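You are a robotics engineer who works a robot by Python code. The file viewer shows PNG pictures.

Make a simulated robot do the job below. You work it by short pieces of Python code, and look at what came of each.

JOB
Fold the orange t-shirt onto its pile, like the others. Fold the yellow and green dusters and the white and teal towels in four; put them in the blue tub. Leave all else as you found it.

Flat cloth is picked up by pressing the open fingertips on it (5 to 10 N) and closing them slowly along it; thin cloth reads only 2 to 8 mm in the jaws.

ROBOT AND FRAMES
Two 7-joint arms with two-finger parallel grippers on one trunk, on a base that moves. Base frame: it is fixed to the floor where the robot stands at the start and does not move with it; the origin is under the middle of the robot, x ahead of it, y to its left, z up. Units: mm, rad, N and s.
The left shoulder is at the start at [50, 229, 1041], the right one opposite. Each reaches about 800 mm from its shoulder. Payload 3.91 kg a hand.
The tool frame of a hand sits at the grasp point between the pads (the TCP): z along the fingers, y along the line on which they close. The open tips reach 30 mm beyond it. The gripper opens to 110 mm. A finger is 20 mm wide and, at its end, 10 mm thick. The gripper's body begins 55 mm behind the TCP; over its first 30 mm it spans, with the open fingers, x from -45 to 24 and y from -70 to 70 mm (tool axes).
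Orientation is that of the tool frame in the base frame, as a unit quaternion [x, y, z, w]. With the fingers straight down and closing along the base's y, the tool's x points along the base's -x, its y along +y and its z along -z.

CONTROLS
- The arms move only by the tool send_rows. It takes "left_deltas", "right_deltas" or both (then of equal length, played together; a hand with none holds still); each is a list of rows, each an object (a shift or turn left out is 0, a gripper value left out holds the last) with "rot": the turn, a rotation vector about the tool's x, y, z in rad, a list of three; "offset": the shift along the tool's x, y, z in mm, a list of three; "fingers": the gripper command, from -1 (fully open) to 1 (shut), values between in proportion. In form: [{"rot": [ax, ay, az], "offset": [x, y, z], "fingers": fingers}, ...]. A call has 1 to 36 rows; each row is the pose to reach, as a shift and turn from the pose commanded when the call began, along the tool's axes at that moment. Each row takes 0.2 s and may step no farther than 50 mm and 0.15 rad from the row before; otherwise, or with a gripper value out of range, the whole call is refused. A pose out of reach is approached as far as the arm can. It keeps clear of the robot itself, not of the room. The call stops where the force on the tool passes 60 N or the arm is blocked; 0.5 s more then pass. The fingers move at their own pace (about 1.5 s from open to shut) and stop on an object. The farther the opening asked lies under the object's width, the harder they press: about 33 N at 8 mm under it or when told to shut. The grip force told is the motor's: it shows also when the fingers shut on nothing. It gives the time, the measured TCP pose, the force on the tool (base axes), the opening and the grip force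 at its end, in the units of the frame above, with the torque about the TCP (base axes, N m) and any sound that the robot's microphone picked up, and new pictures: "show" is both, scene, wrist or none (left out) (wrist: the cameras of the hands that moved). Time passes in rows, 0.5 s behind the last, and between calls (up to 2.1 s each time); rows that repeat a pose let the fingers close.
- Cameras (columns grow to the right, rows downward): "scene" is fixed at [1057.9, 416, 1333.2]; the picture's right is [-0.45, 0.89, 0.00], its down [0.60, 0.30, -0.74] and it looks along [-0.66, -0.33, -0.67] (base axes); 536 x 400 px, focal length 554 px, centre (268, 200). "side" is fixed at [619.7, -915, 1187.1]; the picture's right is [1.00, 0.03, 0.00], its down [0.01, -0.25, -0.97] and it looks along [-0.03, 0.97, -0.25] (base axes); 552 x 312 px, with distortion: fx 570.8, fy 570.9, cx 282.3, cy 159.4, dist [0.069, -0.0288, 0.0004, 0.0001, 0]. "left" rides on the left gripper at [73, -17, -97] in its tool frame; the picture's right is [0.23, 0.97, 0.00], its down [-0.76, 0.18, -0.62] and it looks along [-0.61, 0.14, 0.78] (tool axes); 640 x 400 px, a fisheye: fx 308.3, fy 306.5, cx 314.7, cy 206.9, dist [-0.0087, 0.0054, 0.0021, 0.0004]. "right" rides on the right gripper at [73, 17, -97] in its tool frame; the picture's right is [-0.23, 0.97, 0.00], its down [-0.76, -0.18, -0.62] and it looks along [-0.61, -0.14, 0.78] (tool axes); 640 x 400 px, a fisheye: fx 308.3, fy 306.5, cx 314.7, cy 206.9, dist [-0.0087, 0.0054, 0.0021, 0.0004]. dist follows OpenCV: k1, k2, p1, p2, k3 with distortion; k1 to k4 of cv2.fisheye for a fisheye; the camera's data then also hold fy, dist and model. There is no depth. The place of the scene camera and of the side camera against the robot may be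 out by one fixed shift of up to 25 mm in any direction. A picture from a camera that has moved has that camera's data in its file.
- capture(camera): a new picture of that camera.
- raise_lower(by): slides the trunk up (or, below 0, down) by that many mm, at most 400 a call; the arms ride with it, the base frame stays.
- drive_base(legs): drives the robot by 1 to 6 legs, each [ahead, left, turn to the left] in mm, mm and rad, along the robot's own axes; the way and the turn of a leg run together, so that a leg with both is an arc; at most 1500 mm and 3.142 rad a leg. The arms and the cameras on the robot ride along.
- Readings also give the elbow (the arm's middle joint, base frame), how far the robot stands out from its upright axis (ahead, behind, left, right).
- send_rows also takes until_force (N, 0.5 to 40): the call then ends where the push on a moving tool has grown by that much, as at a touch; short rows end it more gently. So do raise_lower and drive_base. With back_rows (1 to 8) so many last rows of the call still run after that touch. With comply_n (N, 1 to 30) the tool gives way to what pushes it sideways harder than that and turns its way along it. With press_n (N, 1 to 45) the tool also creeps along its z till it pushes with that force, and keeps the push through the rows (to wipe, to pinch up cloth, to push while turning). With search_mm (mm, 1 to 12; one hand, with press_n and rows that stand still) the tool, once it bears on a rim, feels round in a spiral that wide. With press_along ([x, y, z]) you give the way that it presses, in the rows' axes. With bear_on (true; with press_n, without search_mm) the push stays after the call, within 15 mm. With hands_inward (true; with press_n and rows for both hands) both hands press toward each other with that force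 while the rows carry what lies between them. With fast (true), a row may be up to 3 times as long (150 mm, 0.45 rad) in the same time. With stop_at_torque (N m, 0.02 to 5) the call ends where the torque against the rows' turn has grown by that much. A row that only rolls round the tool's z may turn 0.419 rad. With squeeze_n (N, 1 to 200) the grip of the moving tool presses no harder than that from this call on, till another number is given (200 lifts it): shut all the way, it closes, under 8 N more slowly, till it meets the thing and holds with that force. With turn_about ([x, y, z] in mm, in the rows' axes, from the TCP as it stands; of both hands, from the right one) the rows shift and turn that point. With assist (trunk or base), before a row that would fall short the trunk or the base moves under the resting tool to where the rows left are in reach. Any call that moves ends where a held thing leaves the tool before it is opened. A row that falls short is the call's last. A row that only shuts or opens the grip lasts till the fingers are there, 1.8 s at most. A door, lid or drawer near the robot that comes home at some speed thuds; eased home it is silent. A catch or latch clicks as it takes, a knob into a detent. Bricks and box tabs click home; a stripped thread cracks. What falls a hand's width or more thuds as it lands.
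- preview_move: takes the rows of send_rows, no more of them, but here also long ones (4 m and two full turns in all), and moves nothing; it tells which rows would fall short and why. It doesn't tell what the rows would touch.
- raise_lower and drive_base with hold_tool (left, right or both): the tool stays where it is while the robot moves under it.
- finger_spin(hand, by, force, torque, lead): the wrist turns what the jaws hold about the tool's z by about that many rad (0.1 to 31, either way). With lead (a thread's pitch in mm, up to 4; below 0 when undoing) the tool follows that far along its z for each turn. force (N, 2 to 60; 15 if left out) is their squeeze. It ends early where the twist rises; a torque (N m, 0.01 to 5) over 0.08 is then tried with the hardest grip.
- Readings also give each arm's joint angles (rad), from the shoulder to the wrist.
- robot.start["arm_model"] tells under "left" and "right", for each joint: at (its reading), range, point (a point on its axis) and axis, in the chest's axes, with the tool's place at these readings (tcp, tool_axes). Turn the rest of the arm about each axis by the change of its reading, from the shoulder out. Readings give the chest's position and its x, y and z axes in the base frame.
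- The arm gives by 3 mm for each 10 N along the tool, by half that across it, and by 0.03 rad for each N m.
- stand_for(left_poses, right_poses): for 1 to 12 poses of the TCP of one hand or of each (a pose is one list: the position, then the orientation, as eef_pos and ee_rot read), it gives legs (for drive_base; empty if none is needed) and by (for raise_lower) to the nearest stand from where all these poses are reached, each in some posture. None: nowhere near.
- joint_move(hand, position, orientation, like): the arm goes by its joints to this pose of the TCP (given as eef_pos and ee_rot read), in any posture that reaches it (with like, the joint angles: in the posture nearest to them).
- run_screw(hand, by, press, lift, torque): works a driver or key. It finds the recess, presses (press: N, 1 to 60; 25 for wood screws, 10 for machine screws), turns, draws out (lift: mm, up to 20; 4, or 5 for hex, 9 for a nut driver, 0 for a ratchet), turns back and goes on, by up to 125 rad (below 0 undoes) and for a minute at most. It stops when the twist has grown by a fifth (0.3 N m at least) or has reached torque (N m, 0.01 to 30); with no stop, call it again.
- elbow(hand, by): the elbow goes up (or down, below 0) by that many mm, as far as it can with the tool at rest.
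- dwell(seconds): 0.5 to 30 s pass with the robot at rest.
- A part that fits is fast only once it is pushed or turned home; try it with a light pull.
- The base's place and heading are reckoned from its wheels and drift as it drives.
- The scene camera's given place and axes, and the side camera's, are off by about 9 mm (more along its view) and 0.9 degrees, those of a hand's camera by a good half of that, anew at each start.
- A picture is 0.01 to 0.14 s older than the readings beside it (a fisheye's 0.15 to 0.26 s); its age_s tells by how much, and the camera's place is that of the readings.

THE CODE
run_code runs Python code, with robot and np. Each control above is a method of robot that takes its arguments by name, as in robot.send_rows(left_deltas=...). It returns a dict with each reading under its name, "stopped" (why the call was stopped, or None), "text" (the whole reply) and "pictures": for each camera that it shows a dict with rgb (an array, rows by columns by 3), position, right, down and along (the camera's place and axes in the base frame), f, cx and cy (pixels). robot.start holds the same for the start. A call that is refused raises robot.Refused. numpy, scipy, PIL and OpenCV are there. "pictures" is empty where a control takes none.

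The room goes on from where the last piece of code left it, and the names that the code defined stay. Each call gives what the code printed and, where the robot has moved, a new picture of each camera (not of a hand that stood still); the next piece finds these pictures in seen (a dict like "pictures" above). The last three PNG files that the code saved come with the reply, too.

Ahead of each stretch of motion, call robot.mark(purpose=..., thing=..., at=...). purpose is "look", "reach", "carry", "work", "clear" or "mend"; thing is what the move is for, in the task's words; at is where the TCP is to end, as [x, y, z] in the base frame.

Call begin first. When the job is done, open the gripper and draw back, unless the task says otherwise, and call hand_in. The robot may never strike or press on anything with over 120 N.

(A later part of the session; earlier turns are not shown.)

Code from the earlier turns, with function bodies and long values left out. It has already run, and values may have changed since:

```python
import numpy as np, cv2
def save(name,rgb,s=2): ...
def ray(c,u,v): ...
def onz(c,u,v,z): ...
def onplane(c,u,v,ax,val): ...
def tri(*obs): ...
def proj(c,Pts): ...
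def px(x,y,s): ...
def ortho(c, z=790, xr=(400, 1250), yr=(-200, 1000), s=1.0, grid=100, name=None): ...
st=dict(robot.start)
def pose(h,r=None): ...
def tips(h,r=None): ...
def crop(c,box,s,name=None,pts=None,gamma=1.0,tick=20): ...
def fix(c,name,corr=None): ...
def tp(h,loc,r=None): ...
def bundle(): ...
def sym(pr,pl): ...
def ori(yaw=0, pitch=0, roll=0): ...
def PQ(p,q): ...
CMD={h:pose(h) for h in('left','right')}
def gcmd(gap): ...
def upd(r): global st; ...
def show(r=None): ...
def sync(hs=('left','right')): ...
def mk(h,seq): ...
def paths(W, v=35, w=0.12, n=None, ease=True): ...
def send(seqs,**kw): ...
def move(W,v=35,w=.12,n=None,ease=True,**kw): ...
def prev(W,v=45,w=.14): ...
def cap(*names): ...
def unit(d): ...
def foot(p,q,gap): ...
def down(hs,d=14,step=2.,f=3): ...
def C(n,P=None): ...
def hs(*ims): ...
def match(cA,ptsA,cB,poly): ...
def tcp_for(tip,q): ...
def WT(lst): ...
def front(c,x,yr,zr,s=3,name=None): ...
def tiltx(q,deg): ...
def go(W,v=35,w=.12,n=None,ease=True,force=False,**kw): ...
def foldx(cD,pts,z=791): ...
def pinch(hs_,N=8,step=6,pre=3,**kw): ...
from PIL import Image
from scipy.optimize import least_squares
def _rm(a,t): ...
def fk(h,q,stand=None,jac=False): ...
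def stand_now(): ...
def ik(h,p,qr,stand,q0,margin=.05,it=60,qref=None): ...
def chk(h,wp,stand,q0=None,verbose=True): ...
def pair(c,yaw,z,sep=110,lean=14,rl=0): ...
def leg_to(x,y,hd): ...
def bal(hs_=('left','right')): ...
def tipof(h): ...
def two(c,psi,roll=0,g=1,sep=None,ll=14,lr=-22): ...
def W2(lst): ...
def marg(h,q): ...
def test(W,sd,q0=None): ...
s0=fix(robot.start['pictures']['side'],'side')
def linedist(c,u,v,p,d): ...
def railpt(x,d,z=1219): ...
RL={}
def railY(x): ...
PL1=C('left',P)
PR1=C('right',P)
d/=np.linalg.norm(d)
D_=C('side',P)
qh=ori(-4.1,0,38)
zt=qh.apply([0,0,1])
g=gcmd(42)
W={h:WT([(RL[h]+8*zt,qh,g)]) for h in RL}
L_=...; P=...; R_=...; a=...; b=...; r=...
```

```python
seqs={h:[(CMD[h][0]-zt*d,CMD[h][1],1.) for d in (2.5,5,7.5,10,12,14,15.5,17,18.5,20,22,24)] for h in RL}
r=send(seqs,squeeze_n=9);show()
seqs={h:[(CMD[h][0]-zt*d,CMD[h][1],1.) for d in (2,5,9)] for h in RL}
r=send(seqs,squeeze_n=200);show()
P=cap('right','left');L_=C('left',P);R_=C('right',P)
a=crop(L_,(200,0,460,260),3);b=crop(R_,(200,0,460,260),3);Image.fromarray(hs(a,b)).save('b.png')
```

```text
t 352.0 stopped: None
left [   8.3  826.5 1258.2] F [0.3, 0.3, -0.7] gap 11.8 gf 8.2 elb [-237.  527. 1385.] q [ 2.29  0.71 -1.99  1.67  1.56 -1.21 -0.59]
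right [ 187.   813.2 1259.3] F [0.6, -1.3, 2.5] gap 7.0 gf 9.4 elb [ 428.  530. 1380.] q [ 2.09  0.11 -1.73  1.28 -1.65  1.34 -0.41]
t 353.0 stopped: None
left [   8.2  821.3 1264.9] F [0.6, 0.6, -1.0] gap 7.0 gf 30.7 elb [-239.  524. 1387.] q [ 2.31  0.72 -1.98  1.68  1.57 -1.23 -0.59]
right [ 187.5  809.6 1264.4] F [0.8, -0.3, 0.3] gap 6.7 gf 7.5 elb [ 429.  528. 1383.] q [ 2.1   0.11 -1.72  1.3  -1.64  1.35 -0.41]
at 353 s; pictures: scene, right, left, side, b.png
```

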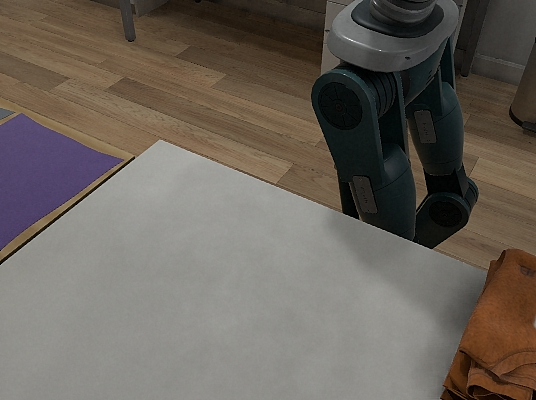

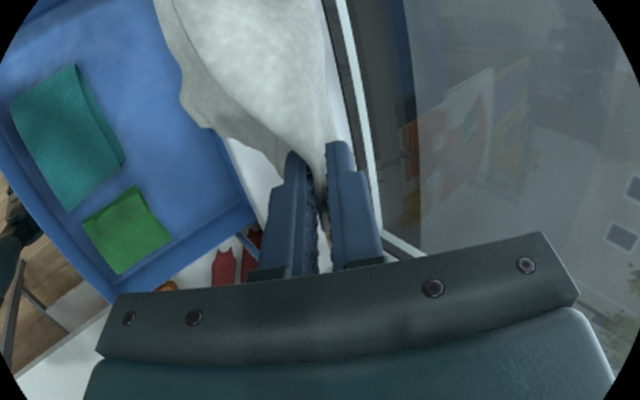

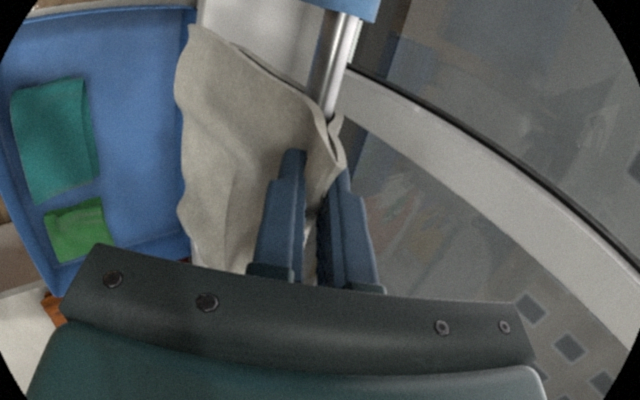

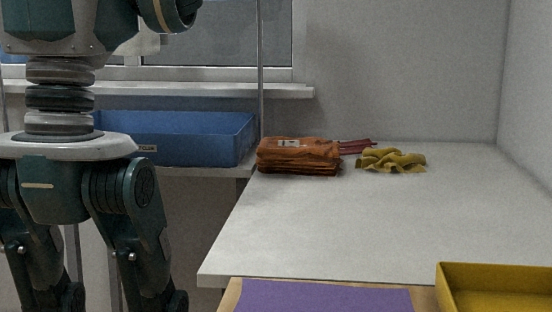

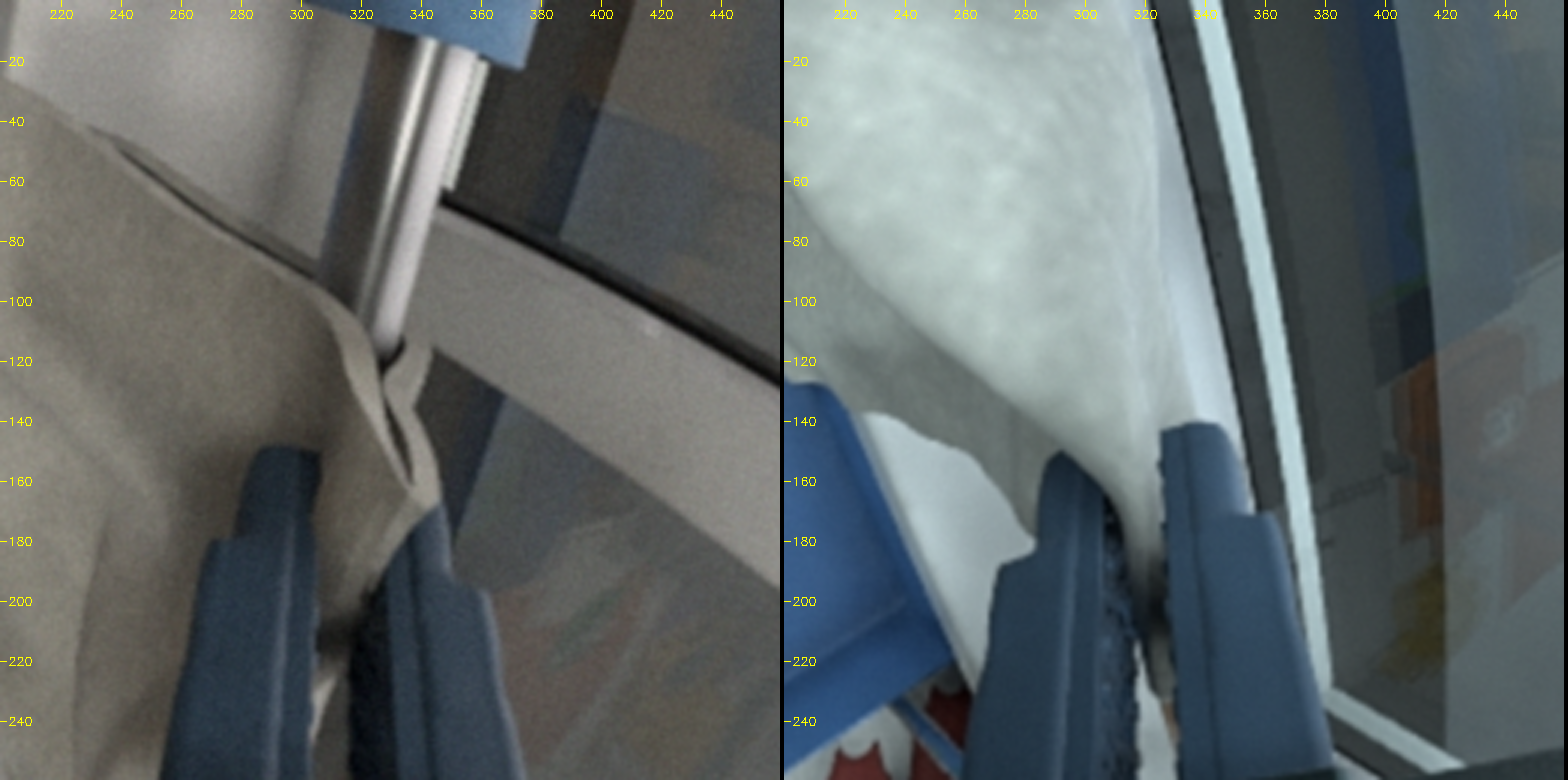

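```python
robot.mark(purpose='carry',thing='white towel',at=[780,340,1020])
c0=(tipof('left')+tipof('right'))/2;SEP=np.linalg.norm((tipof('left')-tipof('right'))[:2])+1;print(c0,SEP)
k=dict(ll=0,lr=0)
lst=[two([c0[0]-2,790,1270],-4.1,38,**k),two([c0[0]-2,720,1292],-4.1,28,**k),two([c0[0]+12,648,1298],-8,13,**k)]
r=go(W2(lst),v=20,w=.09);show()
P=cap('left');Image.fromarray(P['left']['rgb']).save('a.png')
if r and not r['stopped'] and min(st['left_finger_gap'],st['right_finger_gap'])>3:
    r=robot.drive_base(legs=[leg_to(255,225,10)]);upd(r);sync()
    r=robot.raise_lower(by=-170);upd(r);sync();show();print(stand_now(),tipof('left'),tipof('right'))
    P=cap('scene','side','right','left')
    crop(C('side',P),(220,0,400,180),5,'c.png',gamma=.8)
```

```text
[  99.13218791  833.96033848 1241.07621615] 180.69876607278607
t 355.7 stopped: None
left [  20.6  654.1 1329.9] F [0.6, 0.5, -0.2] gap 7.0 gf 30.2 elb [-242.  484. 1425.] q [ 2.52  0.71 -1.83  1.75  2.14 -1.71 -0.59]
right [ 199.4  629.5 1331.6] F [0.4, -0.4, 0.0] gap 6.7 gf 6.9 elb [ 462.  487. 1426.] q [ 2.28  0.24 -1.49  1.5  -1.12  1.79 -0.22]
t 362.4 stopped: None
left [ 618.9  463.2 1159.7] F [0.3, -0.5, -0.7] gap 5.8 gf 25.5 elb [ 383.  670. 1255.] q [ 2.52  0.72 -1.83  1.75  2.14 -1.7  -0.59]
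right [ 644.3  283.6 1162. ] F [-0.3, -1.0, 0.0] gap 6.4 gf 7.3 elb [ 579.   -8. 1257.] q [ 2.27  0.23 -1.49  1.49 -1.12  1.79 -0.22]
(255.3, 225.1, np.float64(9.154318798035026), 1057.4) [ 625.7285923   464.05308626 1130.49995597] [ 651.0390159   284.51645913 1132.78107176]
at 362 s; pictures: scene, right, left, side, a.png, c.png
```

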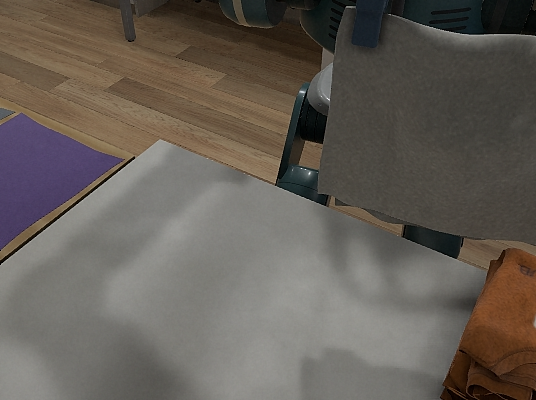

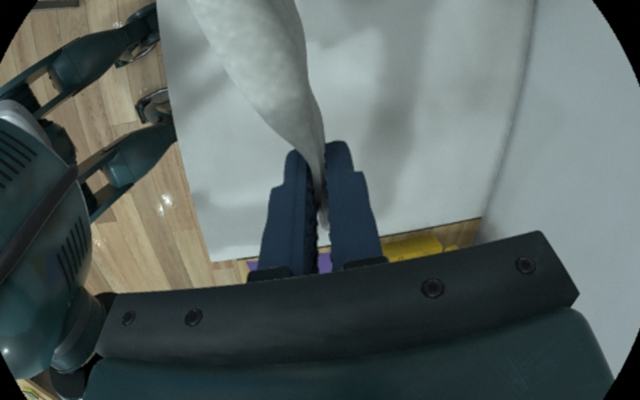

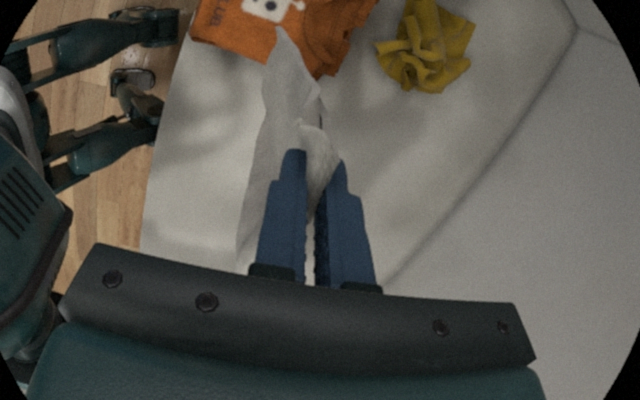

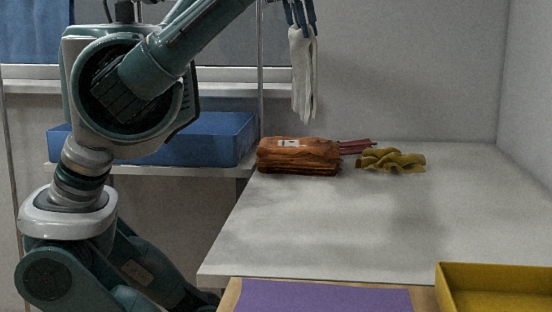

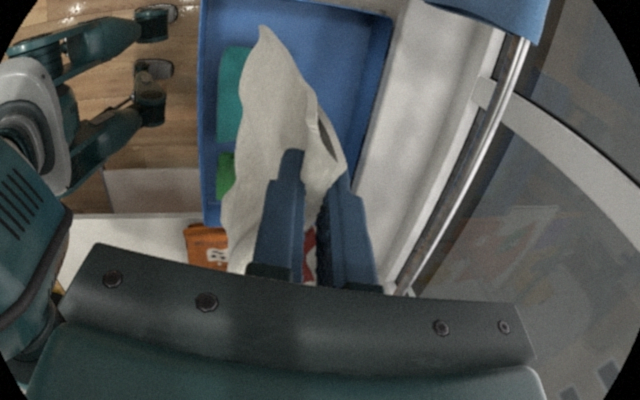

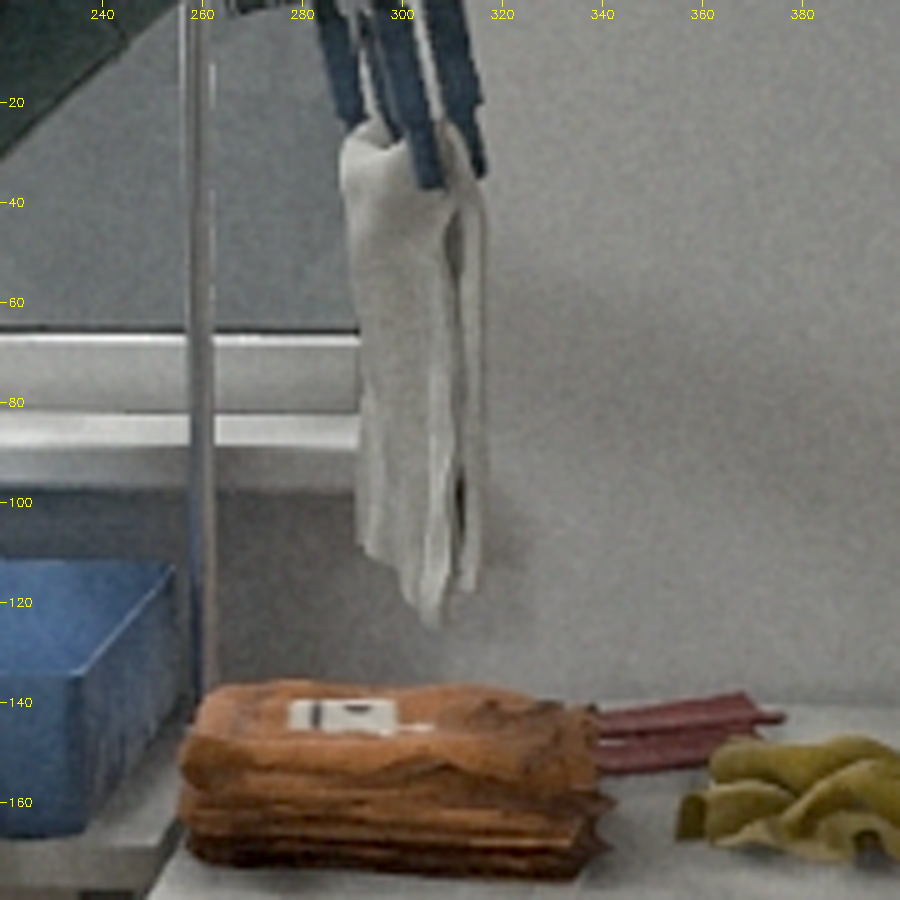

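```python
lst=[two([730,305,1075],-86,16,sep=186,**k),two([808,256,1000],-90,22,sep=190,**k),two([786,255,950],-90,24,sep=190,**k),two([710,255,868],-90,26,sep=190,**k),two([640,255,818],-90,24,sep=190,**k),two([602,255,803],-90,18,sep=190,**k)]
SEP=190
r=go(W2(lst),v=28,w=.11);show()
P=cap('scene','side','right','left')
ortho(C('scene',P),z=790,xr=(500,860),yr=(80,440),s=2.2,grid=20,name='a.png')
crop(C('side',P),(240,150,400,240),6,'c.png',gamma=.8)
```

```text
t 367.3 stopped: None
left [593.1 349.2 830.8] F [0.5, -0.1, -0.4] gap 5.8 gf 25.3 elb [ 518.  600. 1176.] q [ 2.02  0.38 -2.18  2.28  1.27 -1.03  0.22]
right [592.6 159.7 832.7] F [0.0, -0.9, 0.0] gap 6.4 gf 6.8 elb [ 624. -115. 1097.] q [ 1.75  0.62 -1.93  2.43 -1.96  1.43  0.45]
at 367 s; pictures: scene, right, left, side, a.png, c.png
```

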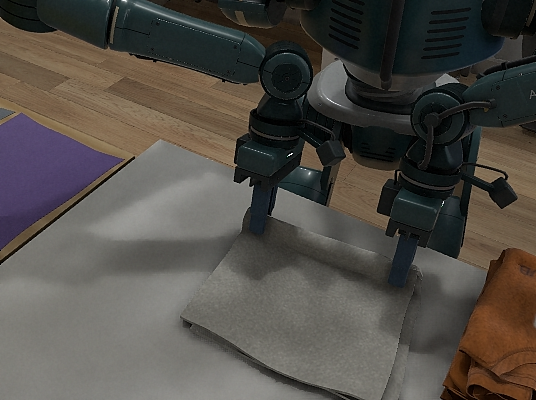

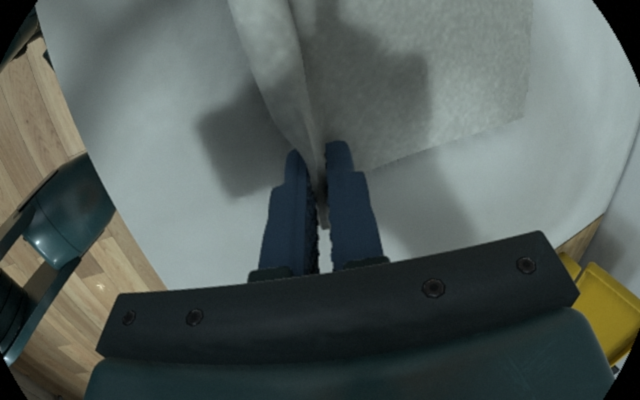

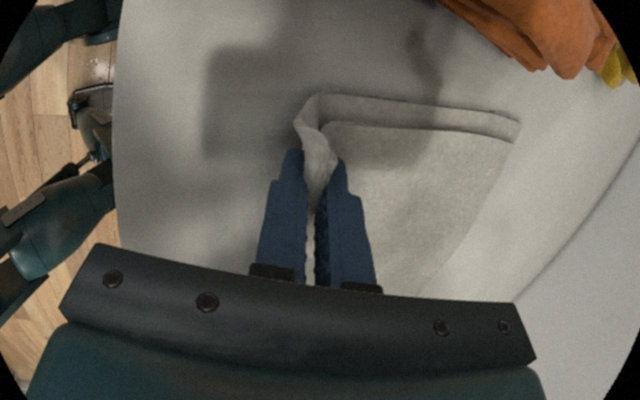

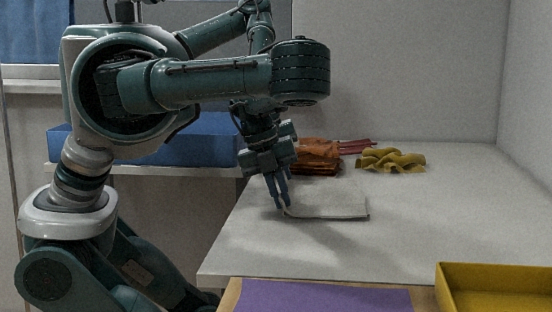

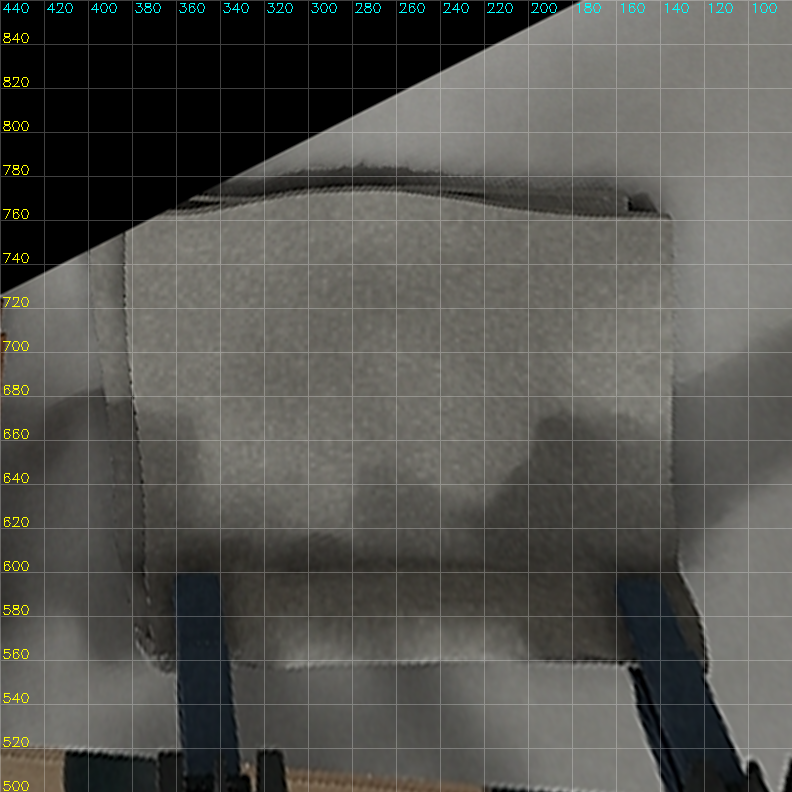

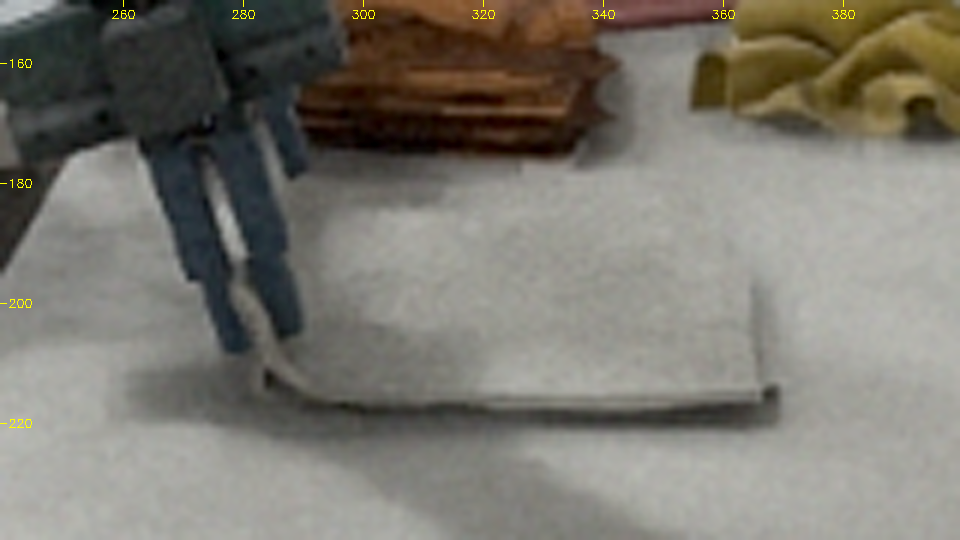

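```python
robot.mark(purpose='clear',thing='white towel',at=[586,348,870])
r=go(W2([two([595,255,803],-90,14,g=gcmd(20),**k),two([588,255,808],-90,10,g=gcmd(34),**k)]),v=5,w=.06)
robot.mark(purpose='reach',thing='white towel',at=[592,258,820])
g=gcmd(44)
lst=[two([592,255,840],-88,6,g=g,**k),two([648,252,860],-45,0,g=g,ll=4,lr=-5,sep=180),two([668,263,832],3,0,g=g,ll=8,lr=-10,sep=148)]
W=W2(lst);r=go(W,v=28,w=.13);show()
P=cap('scene','side','right','left')
a=hs(*[ortho(C(n,P),z=790,xr=(540,840),yr=(90,430),s=1.7,grid=20) for n in('left','right','scene')]);Image.fromarray(a).save('a.png')
```

```text
t 372.8 stopped: None
left [590.9 258.  861.4] F [0.7, 0.0, -0.3] gap 43.8 gf 0.1 elb [ 526.  497. 1227.] q [ 2.18  0.04 -2.12  2.02  1.83 -0.91  1.66]
right [746.5 266.7 862.3] F [-0.3, -0.7, 0.2] gap 44.2 gf 0.0 elb [ 651.   -2. 1071.] q [ 1.62  0.25 -1.68  1.3  -1.34  1.57 -2.01]
at 373 s; pictures: scene, right, left, side, a.png
```

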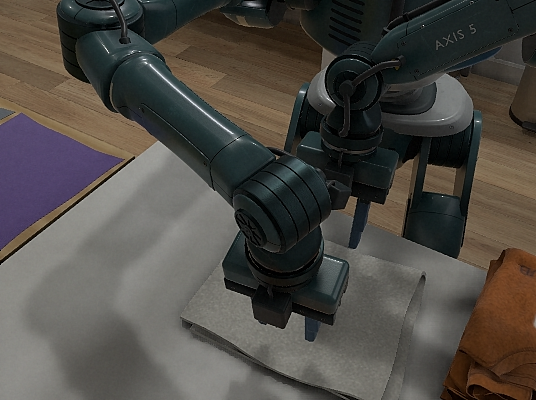

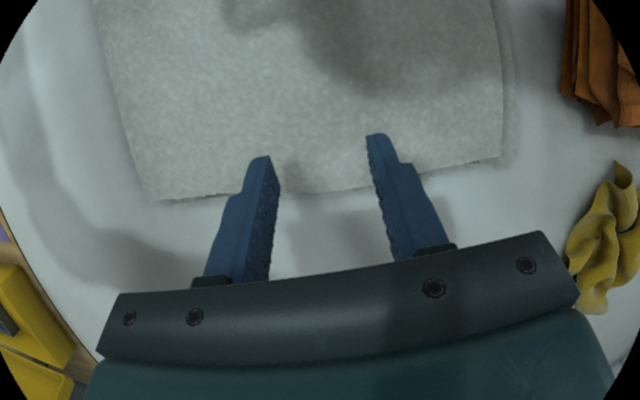

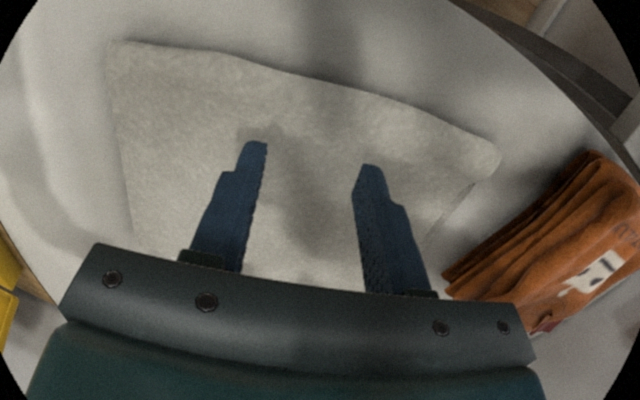

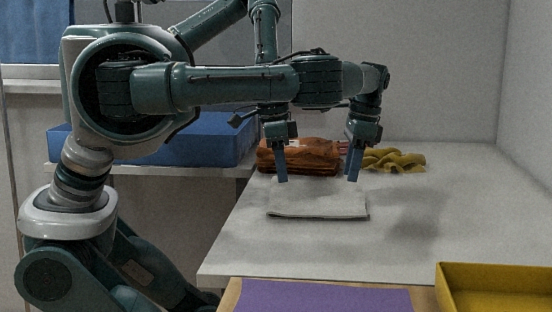

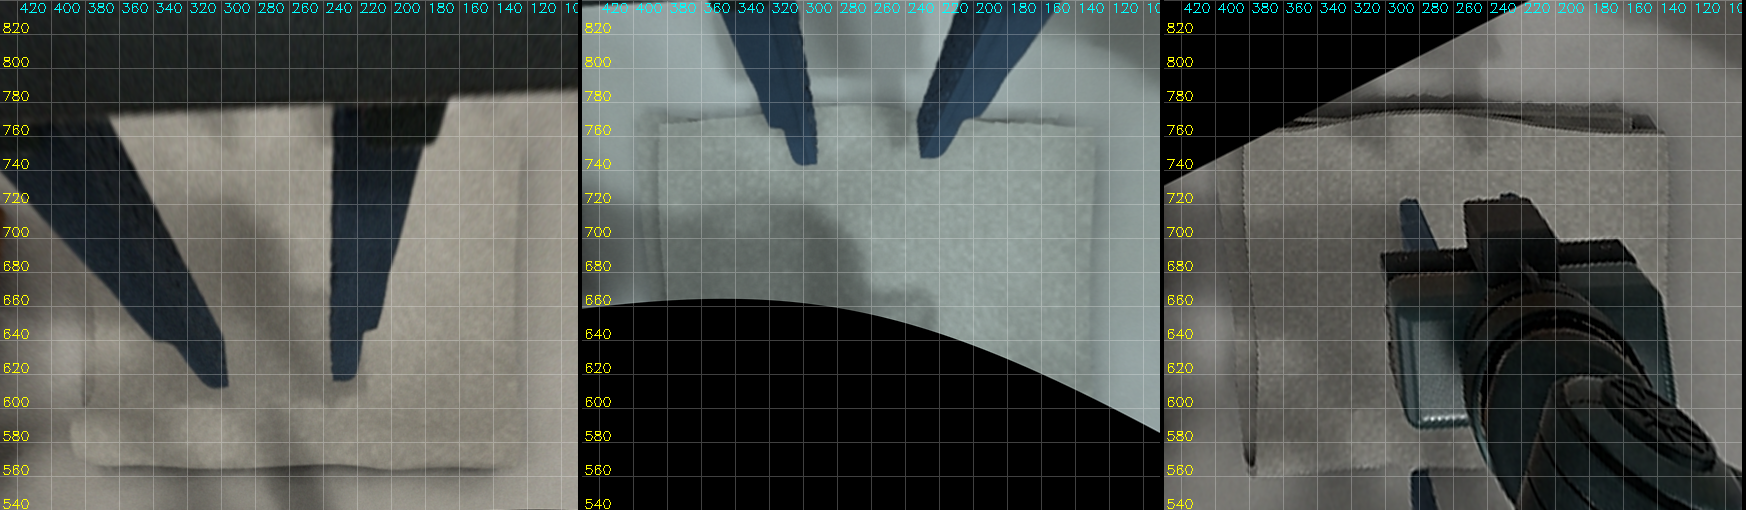

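```python
k=dict(ll=8,lr=-10);SEP=150;g=gcmd(48)
r=go(W2([two([670,261.5,815],3,0,g=g,**k),two([670,261,797],3,0,g=g,**k)]),v=16)
r=down(['left','right'],d=14);show()
robot.mark(purpose='work',thing='white towel',at=[592,257,818])
r=pinch(['left','right'],N=8,step=7);show()
if min(st['left_finger_gap'],st['right_finger_gap'])>3:
    robot.mark(purpose='carry',thing='white towel',at=[95,850,1000])
    c0=(tipof('left')+tipof('right'))/2;SEP=np.linalg.norm((tipof('left')-tipof('right'))[:2])
    r=go(W2([two([c0[0],c0[1],835],2,**k),two([c0[0]-6,c0[1]-6,965],-10,**k)]),v=25)
    r=robot.raise_lower(by=55);upd(r);sync();show()
P=cap('scene','side','right','left')
crop(C('side',P),(240,60,400,180),6,'c.png',gamma=.8)
```

```text
t 375.6 stopped: stopped in row 5 (left hand): the force on the tool changed by as much as was asked; the commanded pose now lies on the row's line, as far along as the tool got
left [591.3 256.1 820. ] F [0.5, 0.1, 2.0] gap 47.7 gf 0.0 elb [ 539.  478. 1208.] q [ 2.12 -0.02 -2.2   2.    1.74 -0.83  1.73]
right [750.5 265.1 821.6] F [0.1, -1.2, 1.6] gap 48.0 gf 0.0 elb [ 652.   -0. 1050.] q [ 1.56  0.25 -1.71  1.27 -1.38  1.51 -2.03]
t 384.0 stopped: None
left [592.7 256.  819.4] F [1.4, -0.2, 8.2] gap 9.0 gf 17.0 elb [ 540.  480. 1206.] q [ 2.11 -0.02 -2.2   2.    1.73 -0.83  1.73]
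right [749.3 264.1 819.7] F [-0.8, -2.5, 8.1] gap 8.6 gf 29.3 elb [ 6.520e+02 -1.000e+00  1.049e+03] q [ 1.56  0.25 -1.71  1.27 -1.38  1.5  -2.03]
t 387.5 stopped: None
left [ 587.5  268.3 1047.7] F [2.0, -0.6, -0.4] gap 8.0 gf 14.6 elb [ 481.  551. 1318.] q [ 2.33  0.25 -1.87  1.98  2.11 -1.2   1.22]
right [ 742.1  241.2 1048.4] F [-1.8, -0.9, -0.2] gap 8.0 gf 27.7 elb [ 640.  -29. 1189.] q [ 1.83  0.34 -1.57  1.32 -1.18  1.75 -1.78]
at 388 s; pictures: scene, right, left, side, c.png
```

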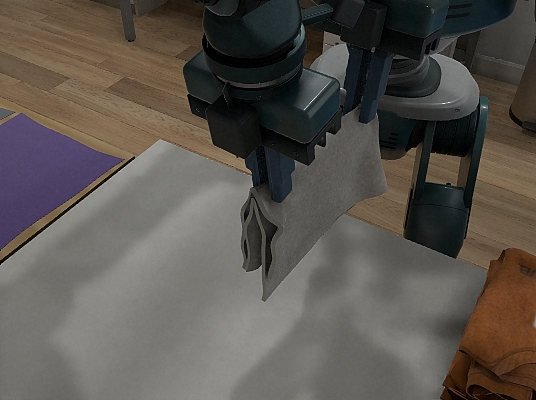

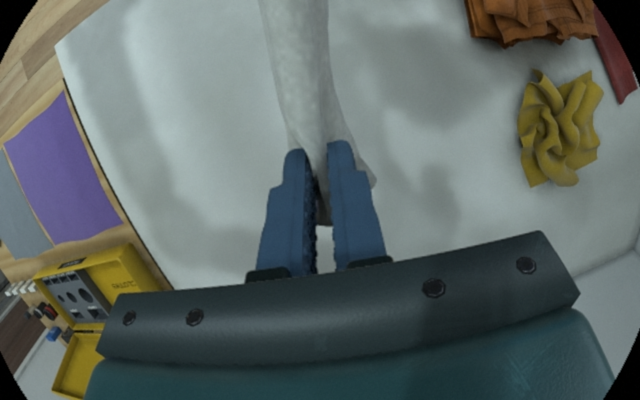

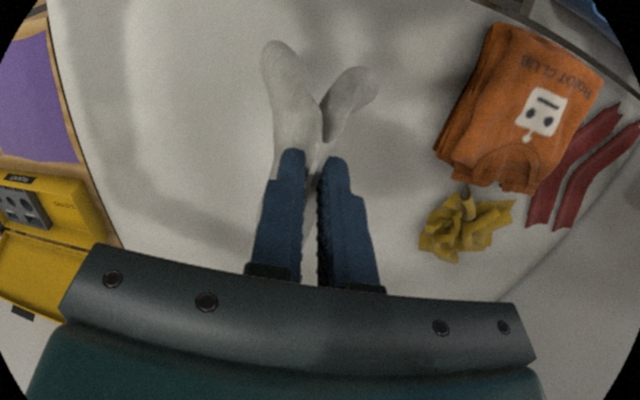

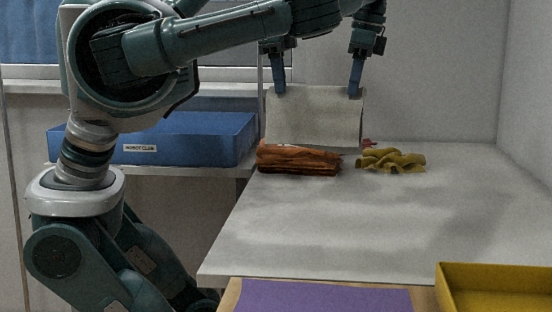

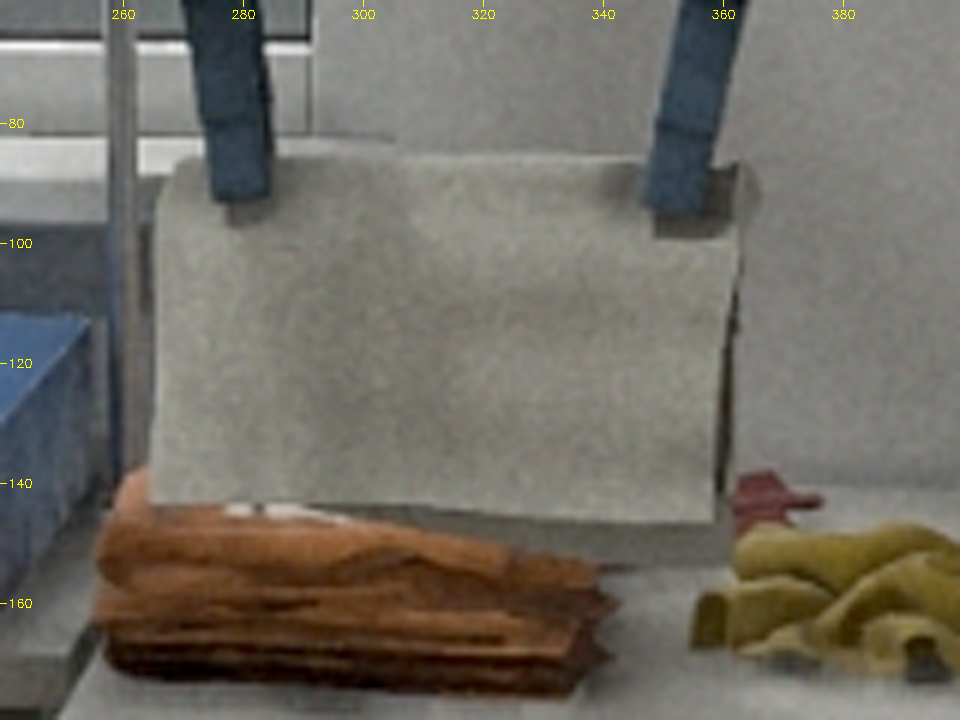

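```python
r=robot.drive_base(legs=[leg_to(160,250,80)]);upd(r);sync();show();print(stand_now(),tipof('left'),tipof('right'))
P=cap('scene','side','right','left')
a=hs(ortho(C('left',P),z=790,xr=(-100,550),yr=(450,1000),s=1.2,grid=50),ortho(C('right',P),z=790,xr=(-100,550),yr=(450,1000),s=1.2,grid=50));Image.fromarray(a).save('a.png')
```

```text
t 391.8 stopped: None
left [ 224.2  576.7 1048.5] F [1.2, 1.6, -0.1] gap 7.4 gf 12.4 elb [ -79.  563. 1318.] q [ 2.33  0.25 -1.87  1.98  2.11 -1.2   1.22]
right [ 297.9  716.4 1049.1] F [0.2, -1.7, -0.3] gap 8.0 gf 26.9 elb [ 522.  535. 1189.] q [ 1.83  0.33 -1.57  1.32 -1.18  1.75 -1.77]
(162.4, 248.0, np.float64(81.19328705327544), 1111.1) [ 226.30059083  580.40650511 1018.80405182] [ 295.46783327  711.7404402  1019.56403773]
at 392 s; pictures: scene, right, left, side, a.png
```

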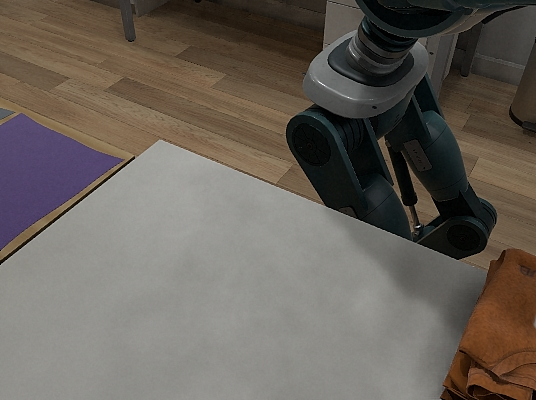

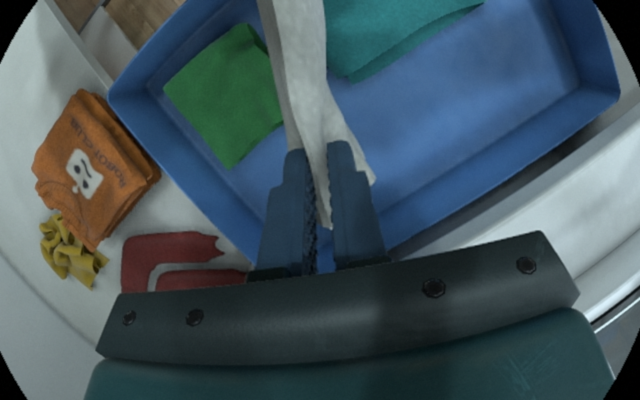

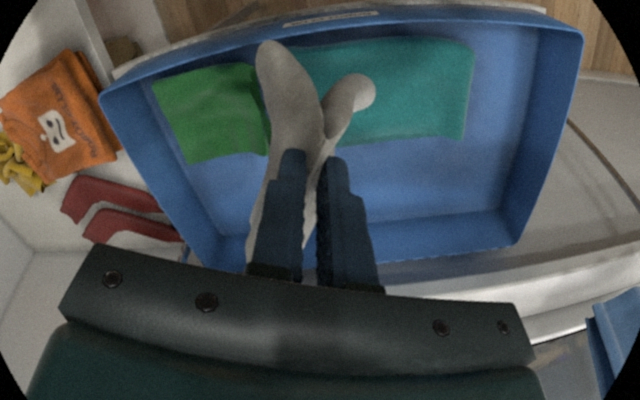

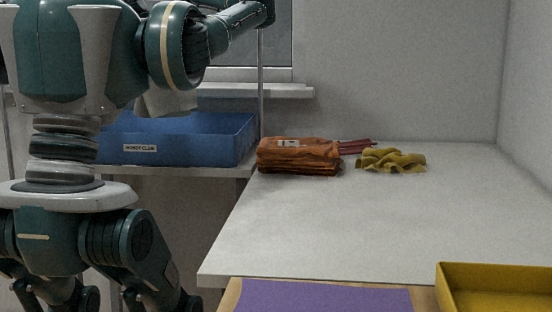

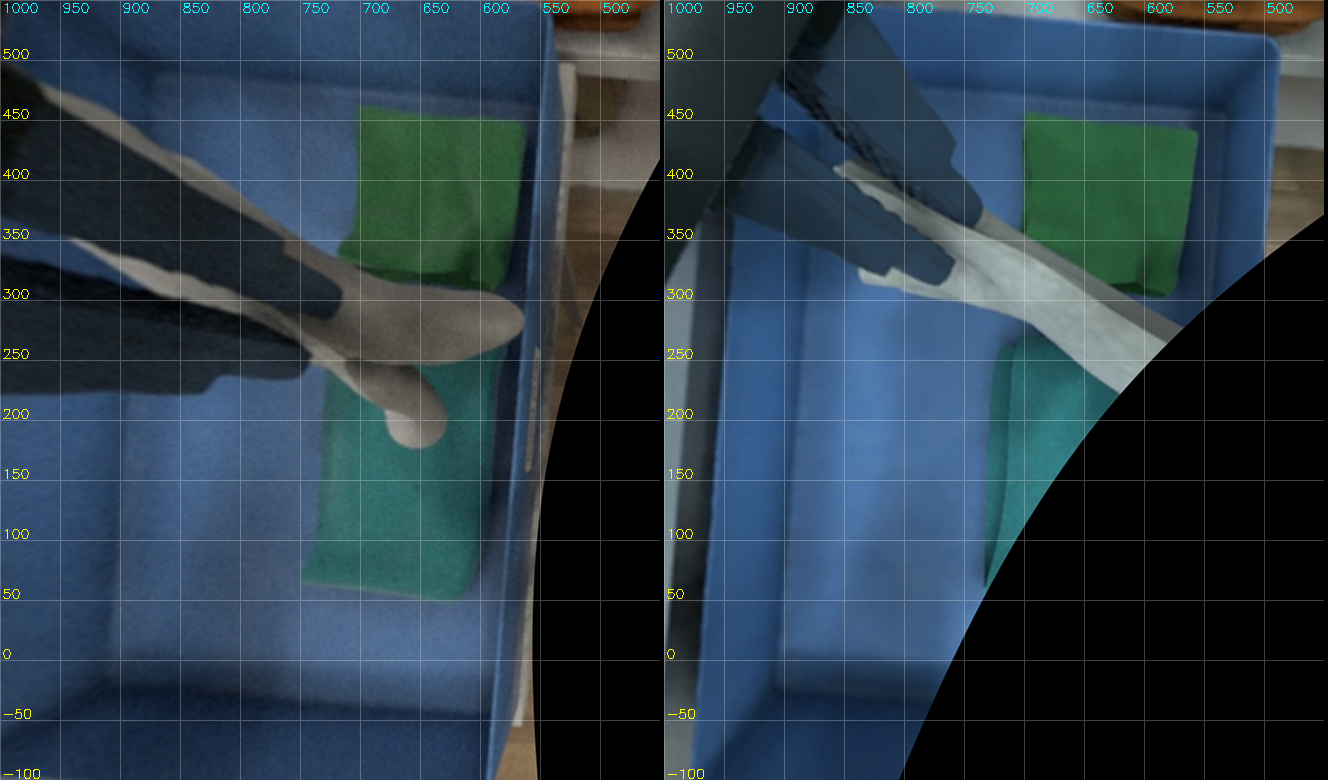

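```python
lst=[two([215,720,1010],28,14,**k),two([170,820,965],0,26,**k),two([166,864,920],-3.7,30,**k),two([164,846,885],-3.7,31,**k),two([162,808,848],-3.7,27,**k),two([160,778,820],-3.7,20,**k)]
W=W2(lst);print(test(W,stand_now(),{h:st[h+'_joint angles'] for h in W}))
r=go(W,v=22,w=.11)
if r:
    show();P=cap('scene','side','right','left')
```

```text
[('l', 0, np.float64(0.37)), ('r', 1, np.float64(0.61))]
t 398.1 stopped: None
left [ 81.6 772.8 847.8] F [3.2, 0.5, -0.1] gap 6.7 gf 10.1 elb [-196.  605. 1161.] q [ 1.82  0.67 -2.17  1.84  1.3  -0.85 -0.22]
right [235.9 762.2 849.2] F [-2.0, -0.3, 0.8] gap 7.4 gf 26.0 elb [ 514.  550. 1111.] q [ 1.59  0.3  -1.87  1.57 -1.84  0.99 -0.3 ]
at 398 s; pictures: scene, right, left, side
```

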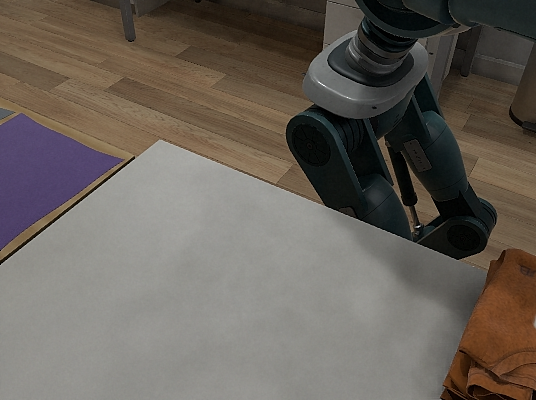

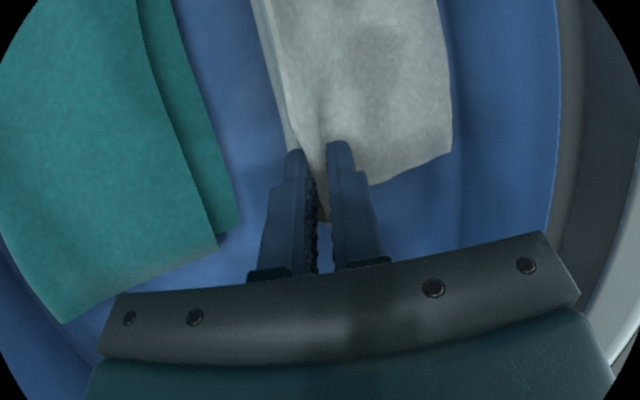

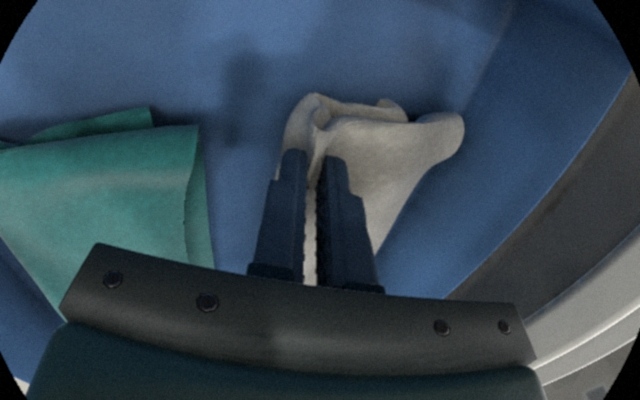

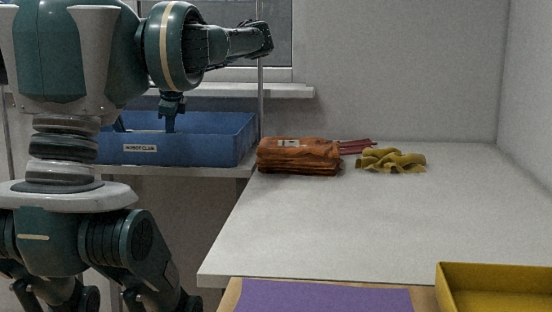

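```python
r=go(W2([two([159,765,813],-3.7,16,**k)]),v=8)
robot.mark(purpose='clear',thing='white towel',at=[90,720,960])
lst=[two([159,760,814],-3.7,14,g=gcmd(20),**k),two([159,756,820],-3.7,12,g=gcmd(34),**k)]
r=go(W2(lst),v=5)
lst=[two([159,752,860],-3.7,10,g=gcmd(36),**k),two([165,700,950],-10,4,g=gcmd(36),ll=2,lr=-4,sep=200)]
r=go(W2(lst),v=28);show()
P=cap('scene','side','right','left')
a=hs(ortho(C('left',P),z=800,xr=(0,470),yr=(540,930),s=1.7,grid=50),ortho(C('right',P),z=800,xr=(0,470),yr=(540,930),s=1.7,grid=50));Image.fromarray(a).save('a.png')
```

```text
t 402.2 stopped: None
left [ 64.6 715.  980.1] F [0.1, 0.7, -0.4] gap 37.1 gf 0.0 elb [-213.  577. 1221.] q [ 2.07  0.73 -2.01  1.89  1.85 -1.31 -0.54]
right [264.1 680.3 982. ] F [1.1, -0.3, 0.1] gap 36.5 gf 0.0 elb [ 541.  526. 1189.] q [ 1.85  0.4  -1.72  1.74 -1.37  1.41 -0.24]
at 402 s; pictures: scene, right, left, side, a.png
```

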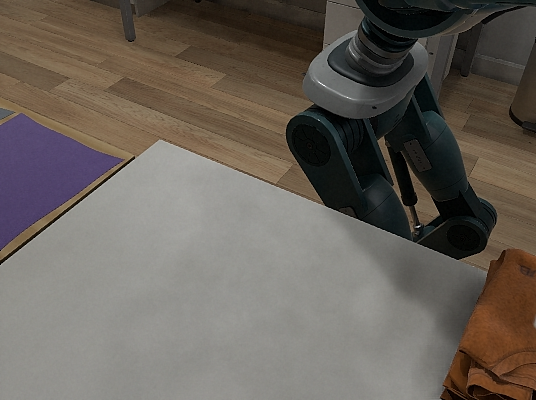

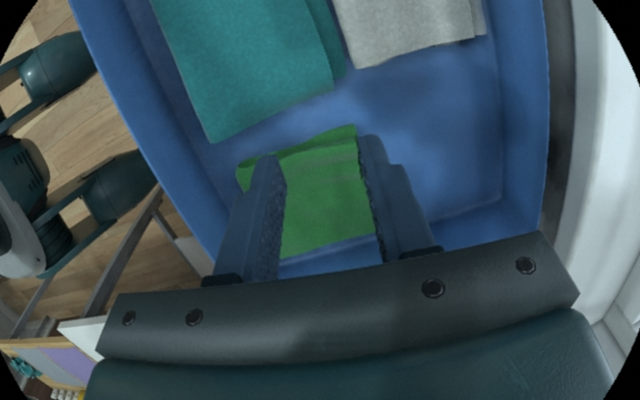

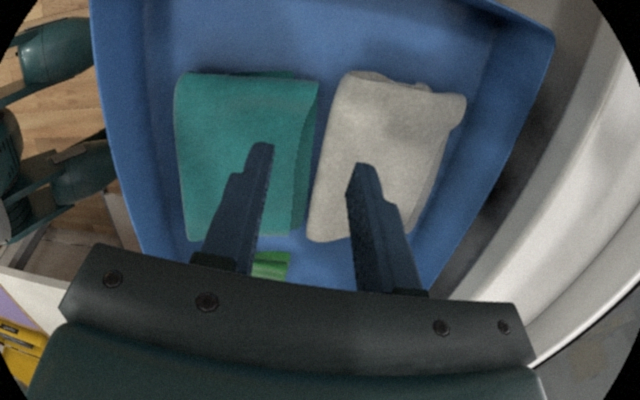

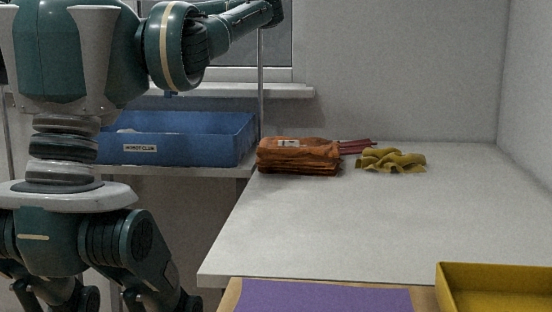

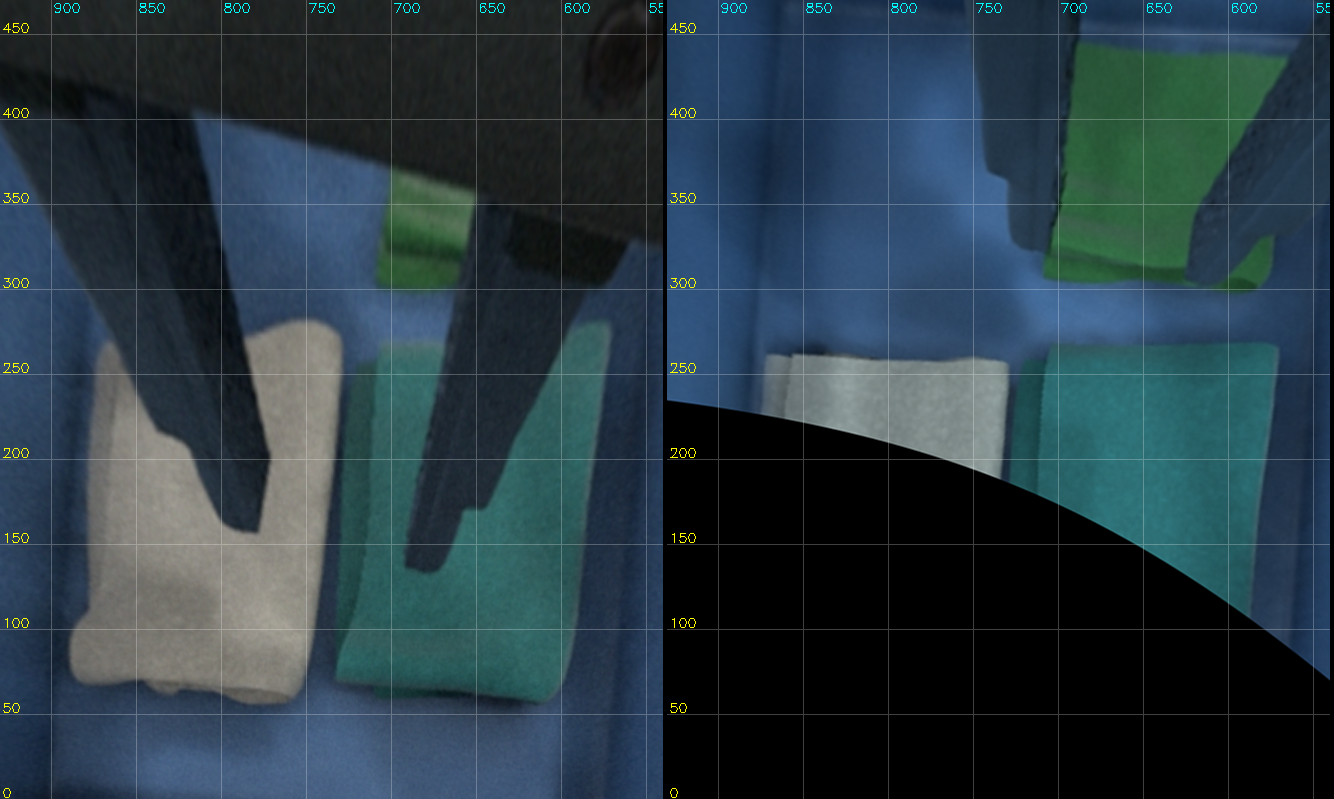

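```python
crop(C('left'),(290,40,500,180),5,'a.png',gamma=.8)
crop(C('side'),(90,100,200,160),8,'b.png',gamma=.8)
```

```text
at 402 s; pictures: a.png, b.png
```

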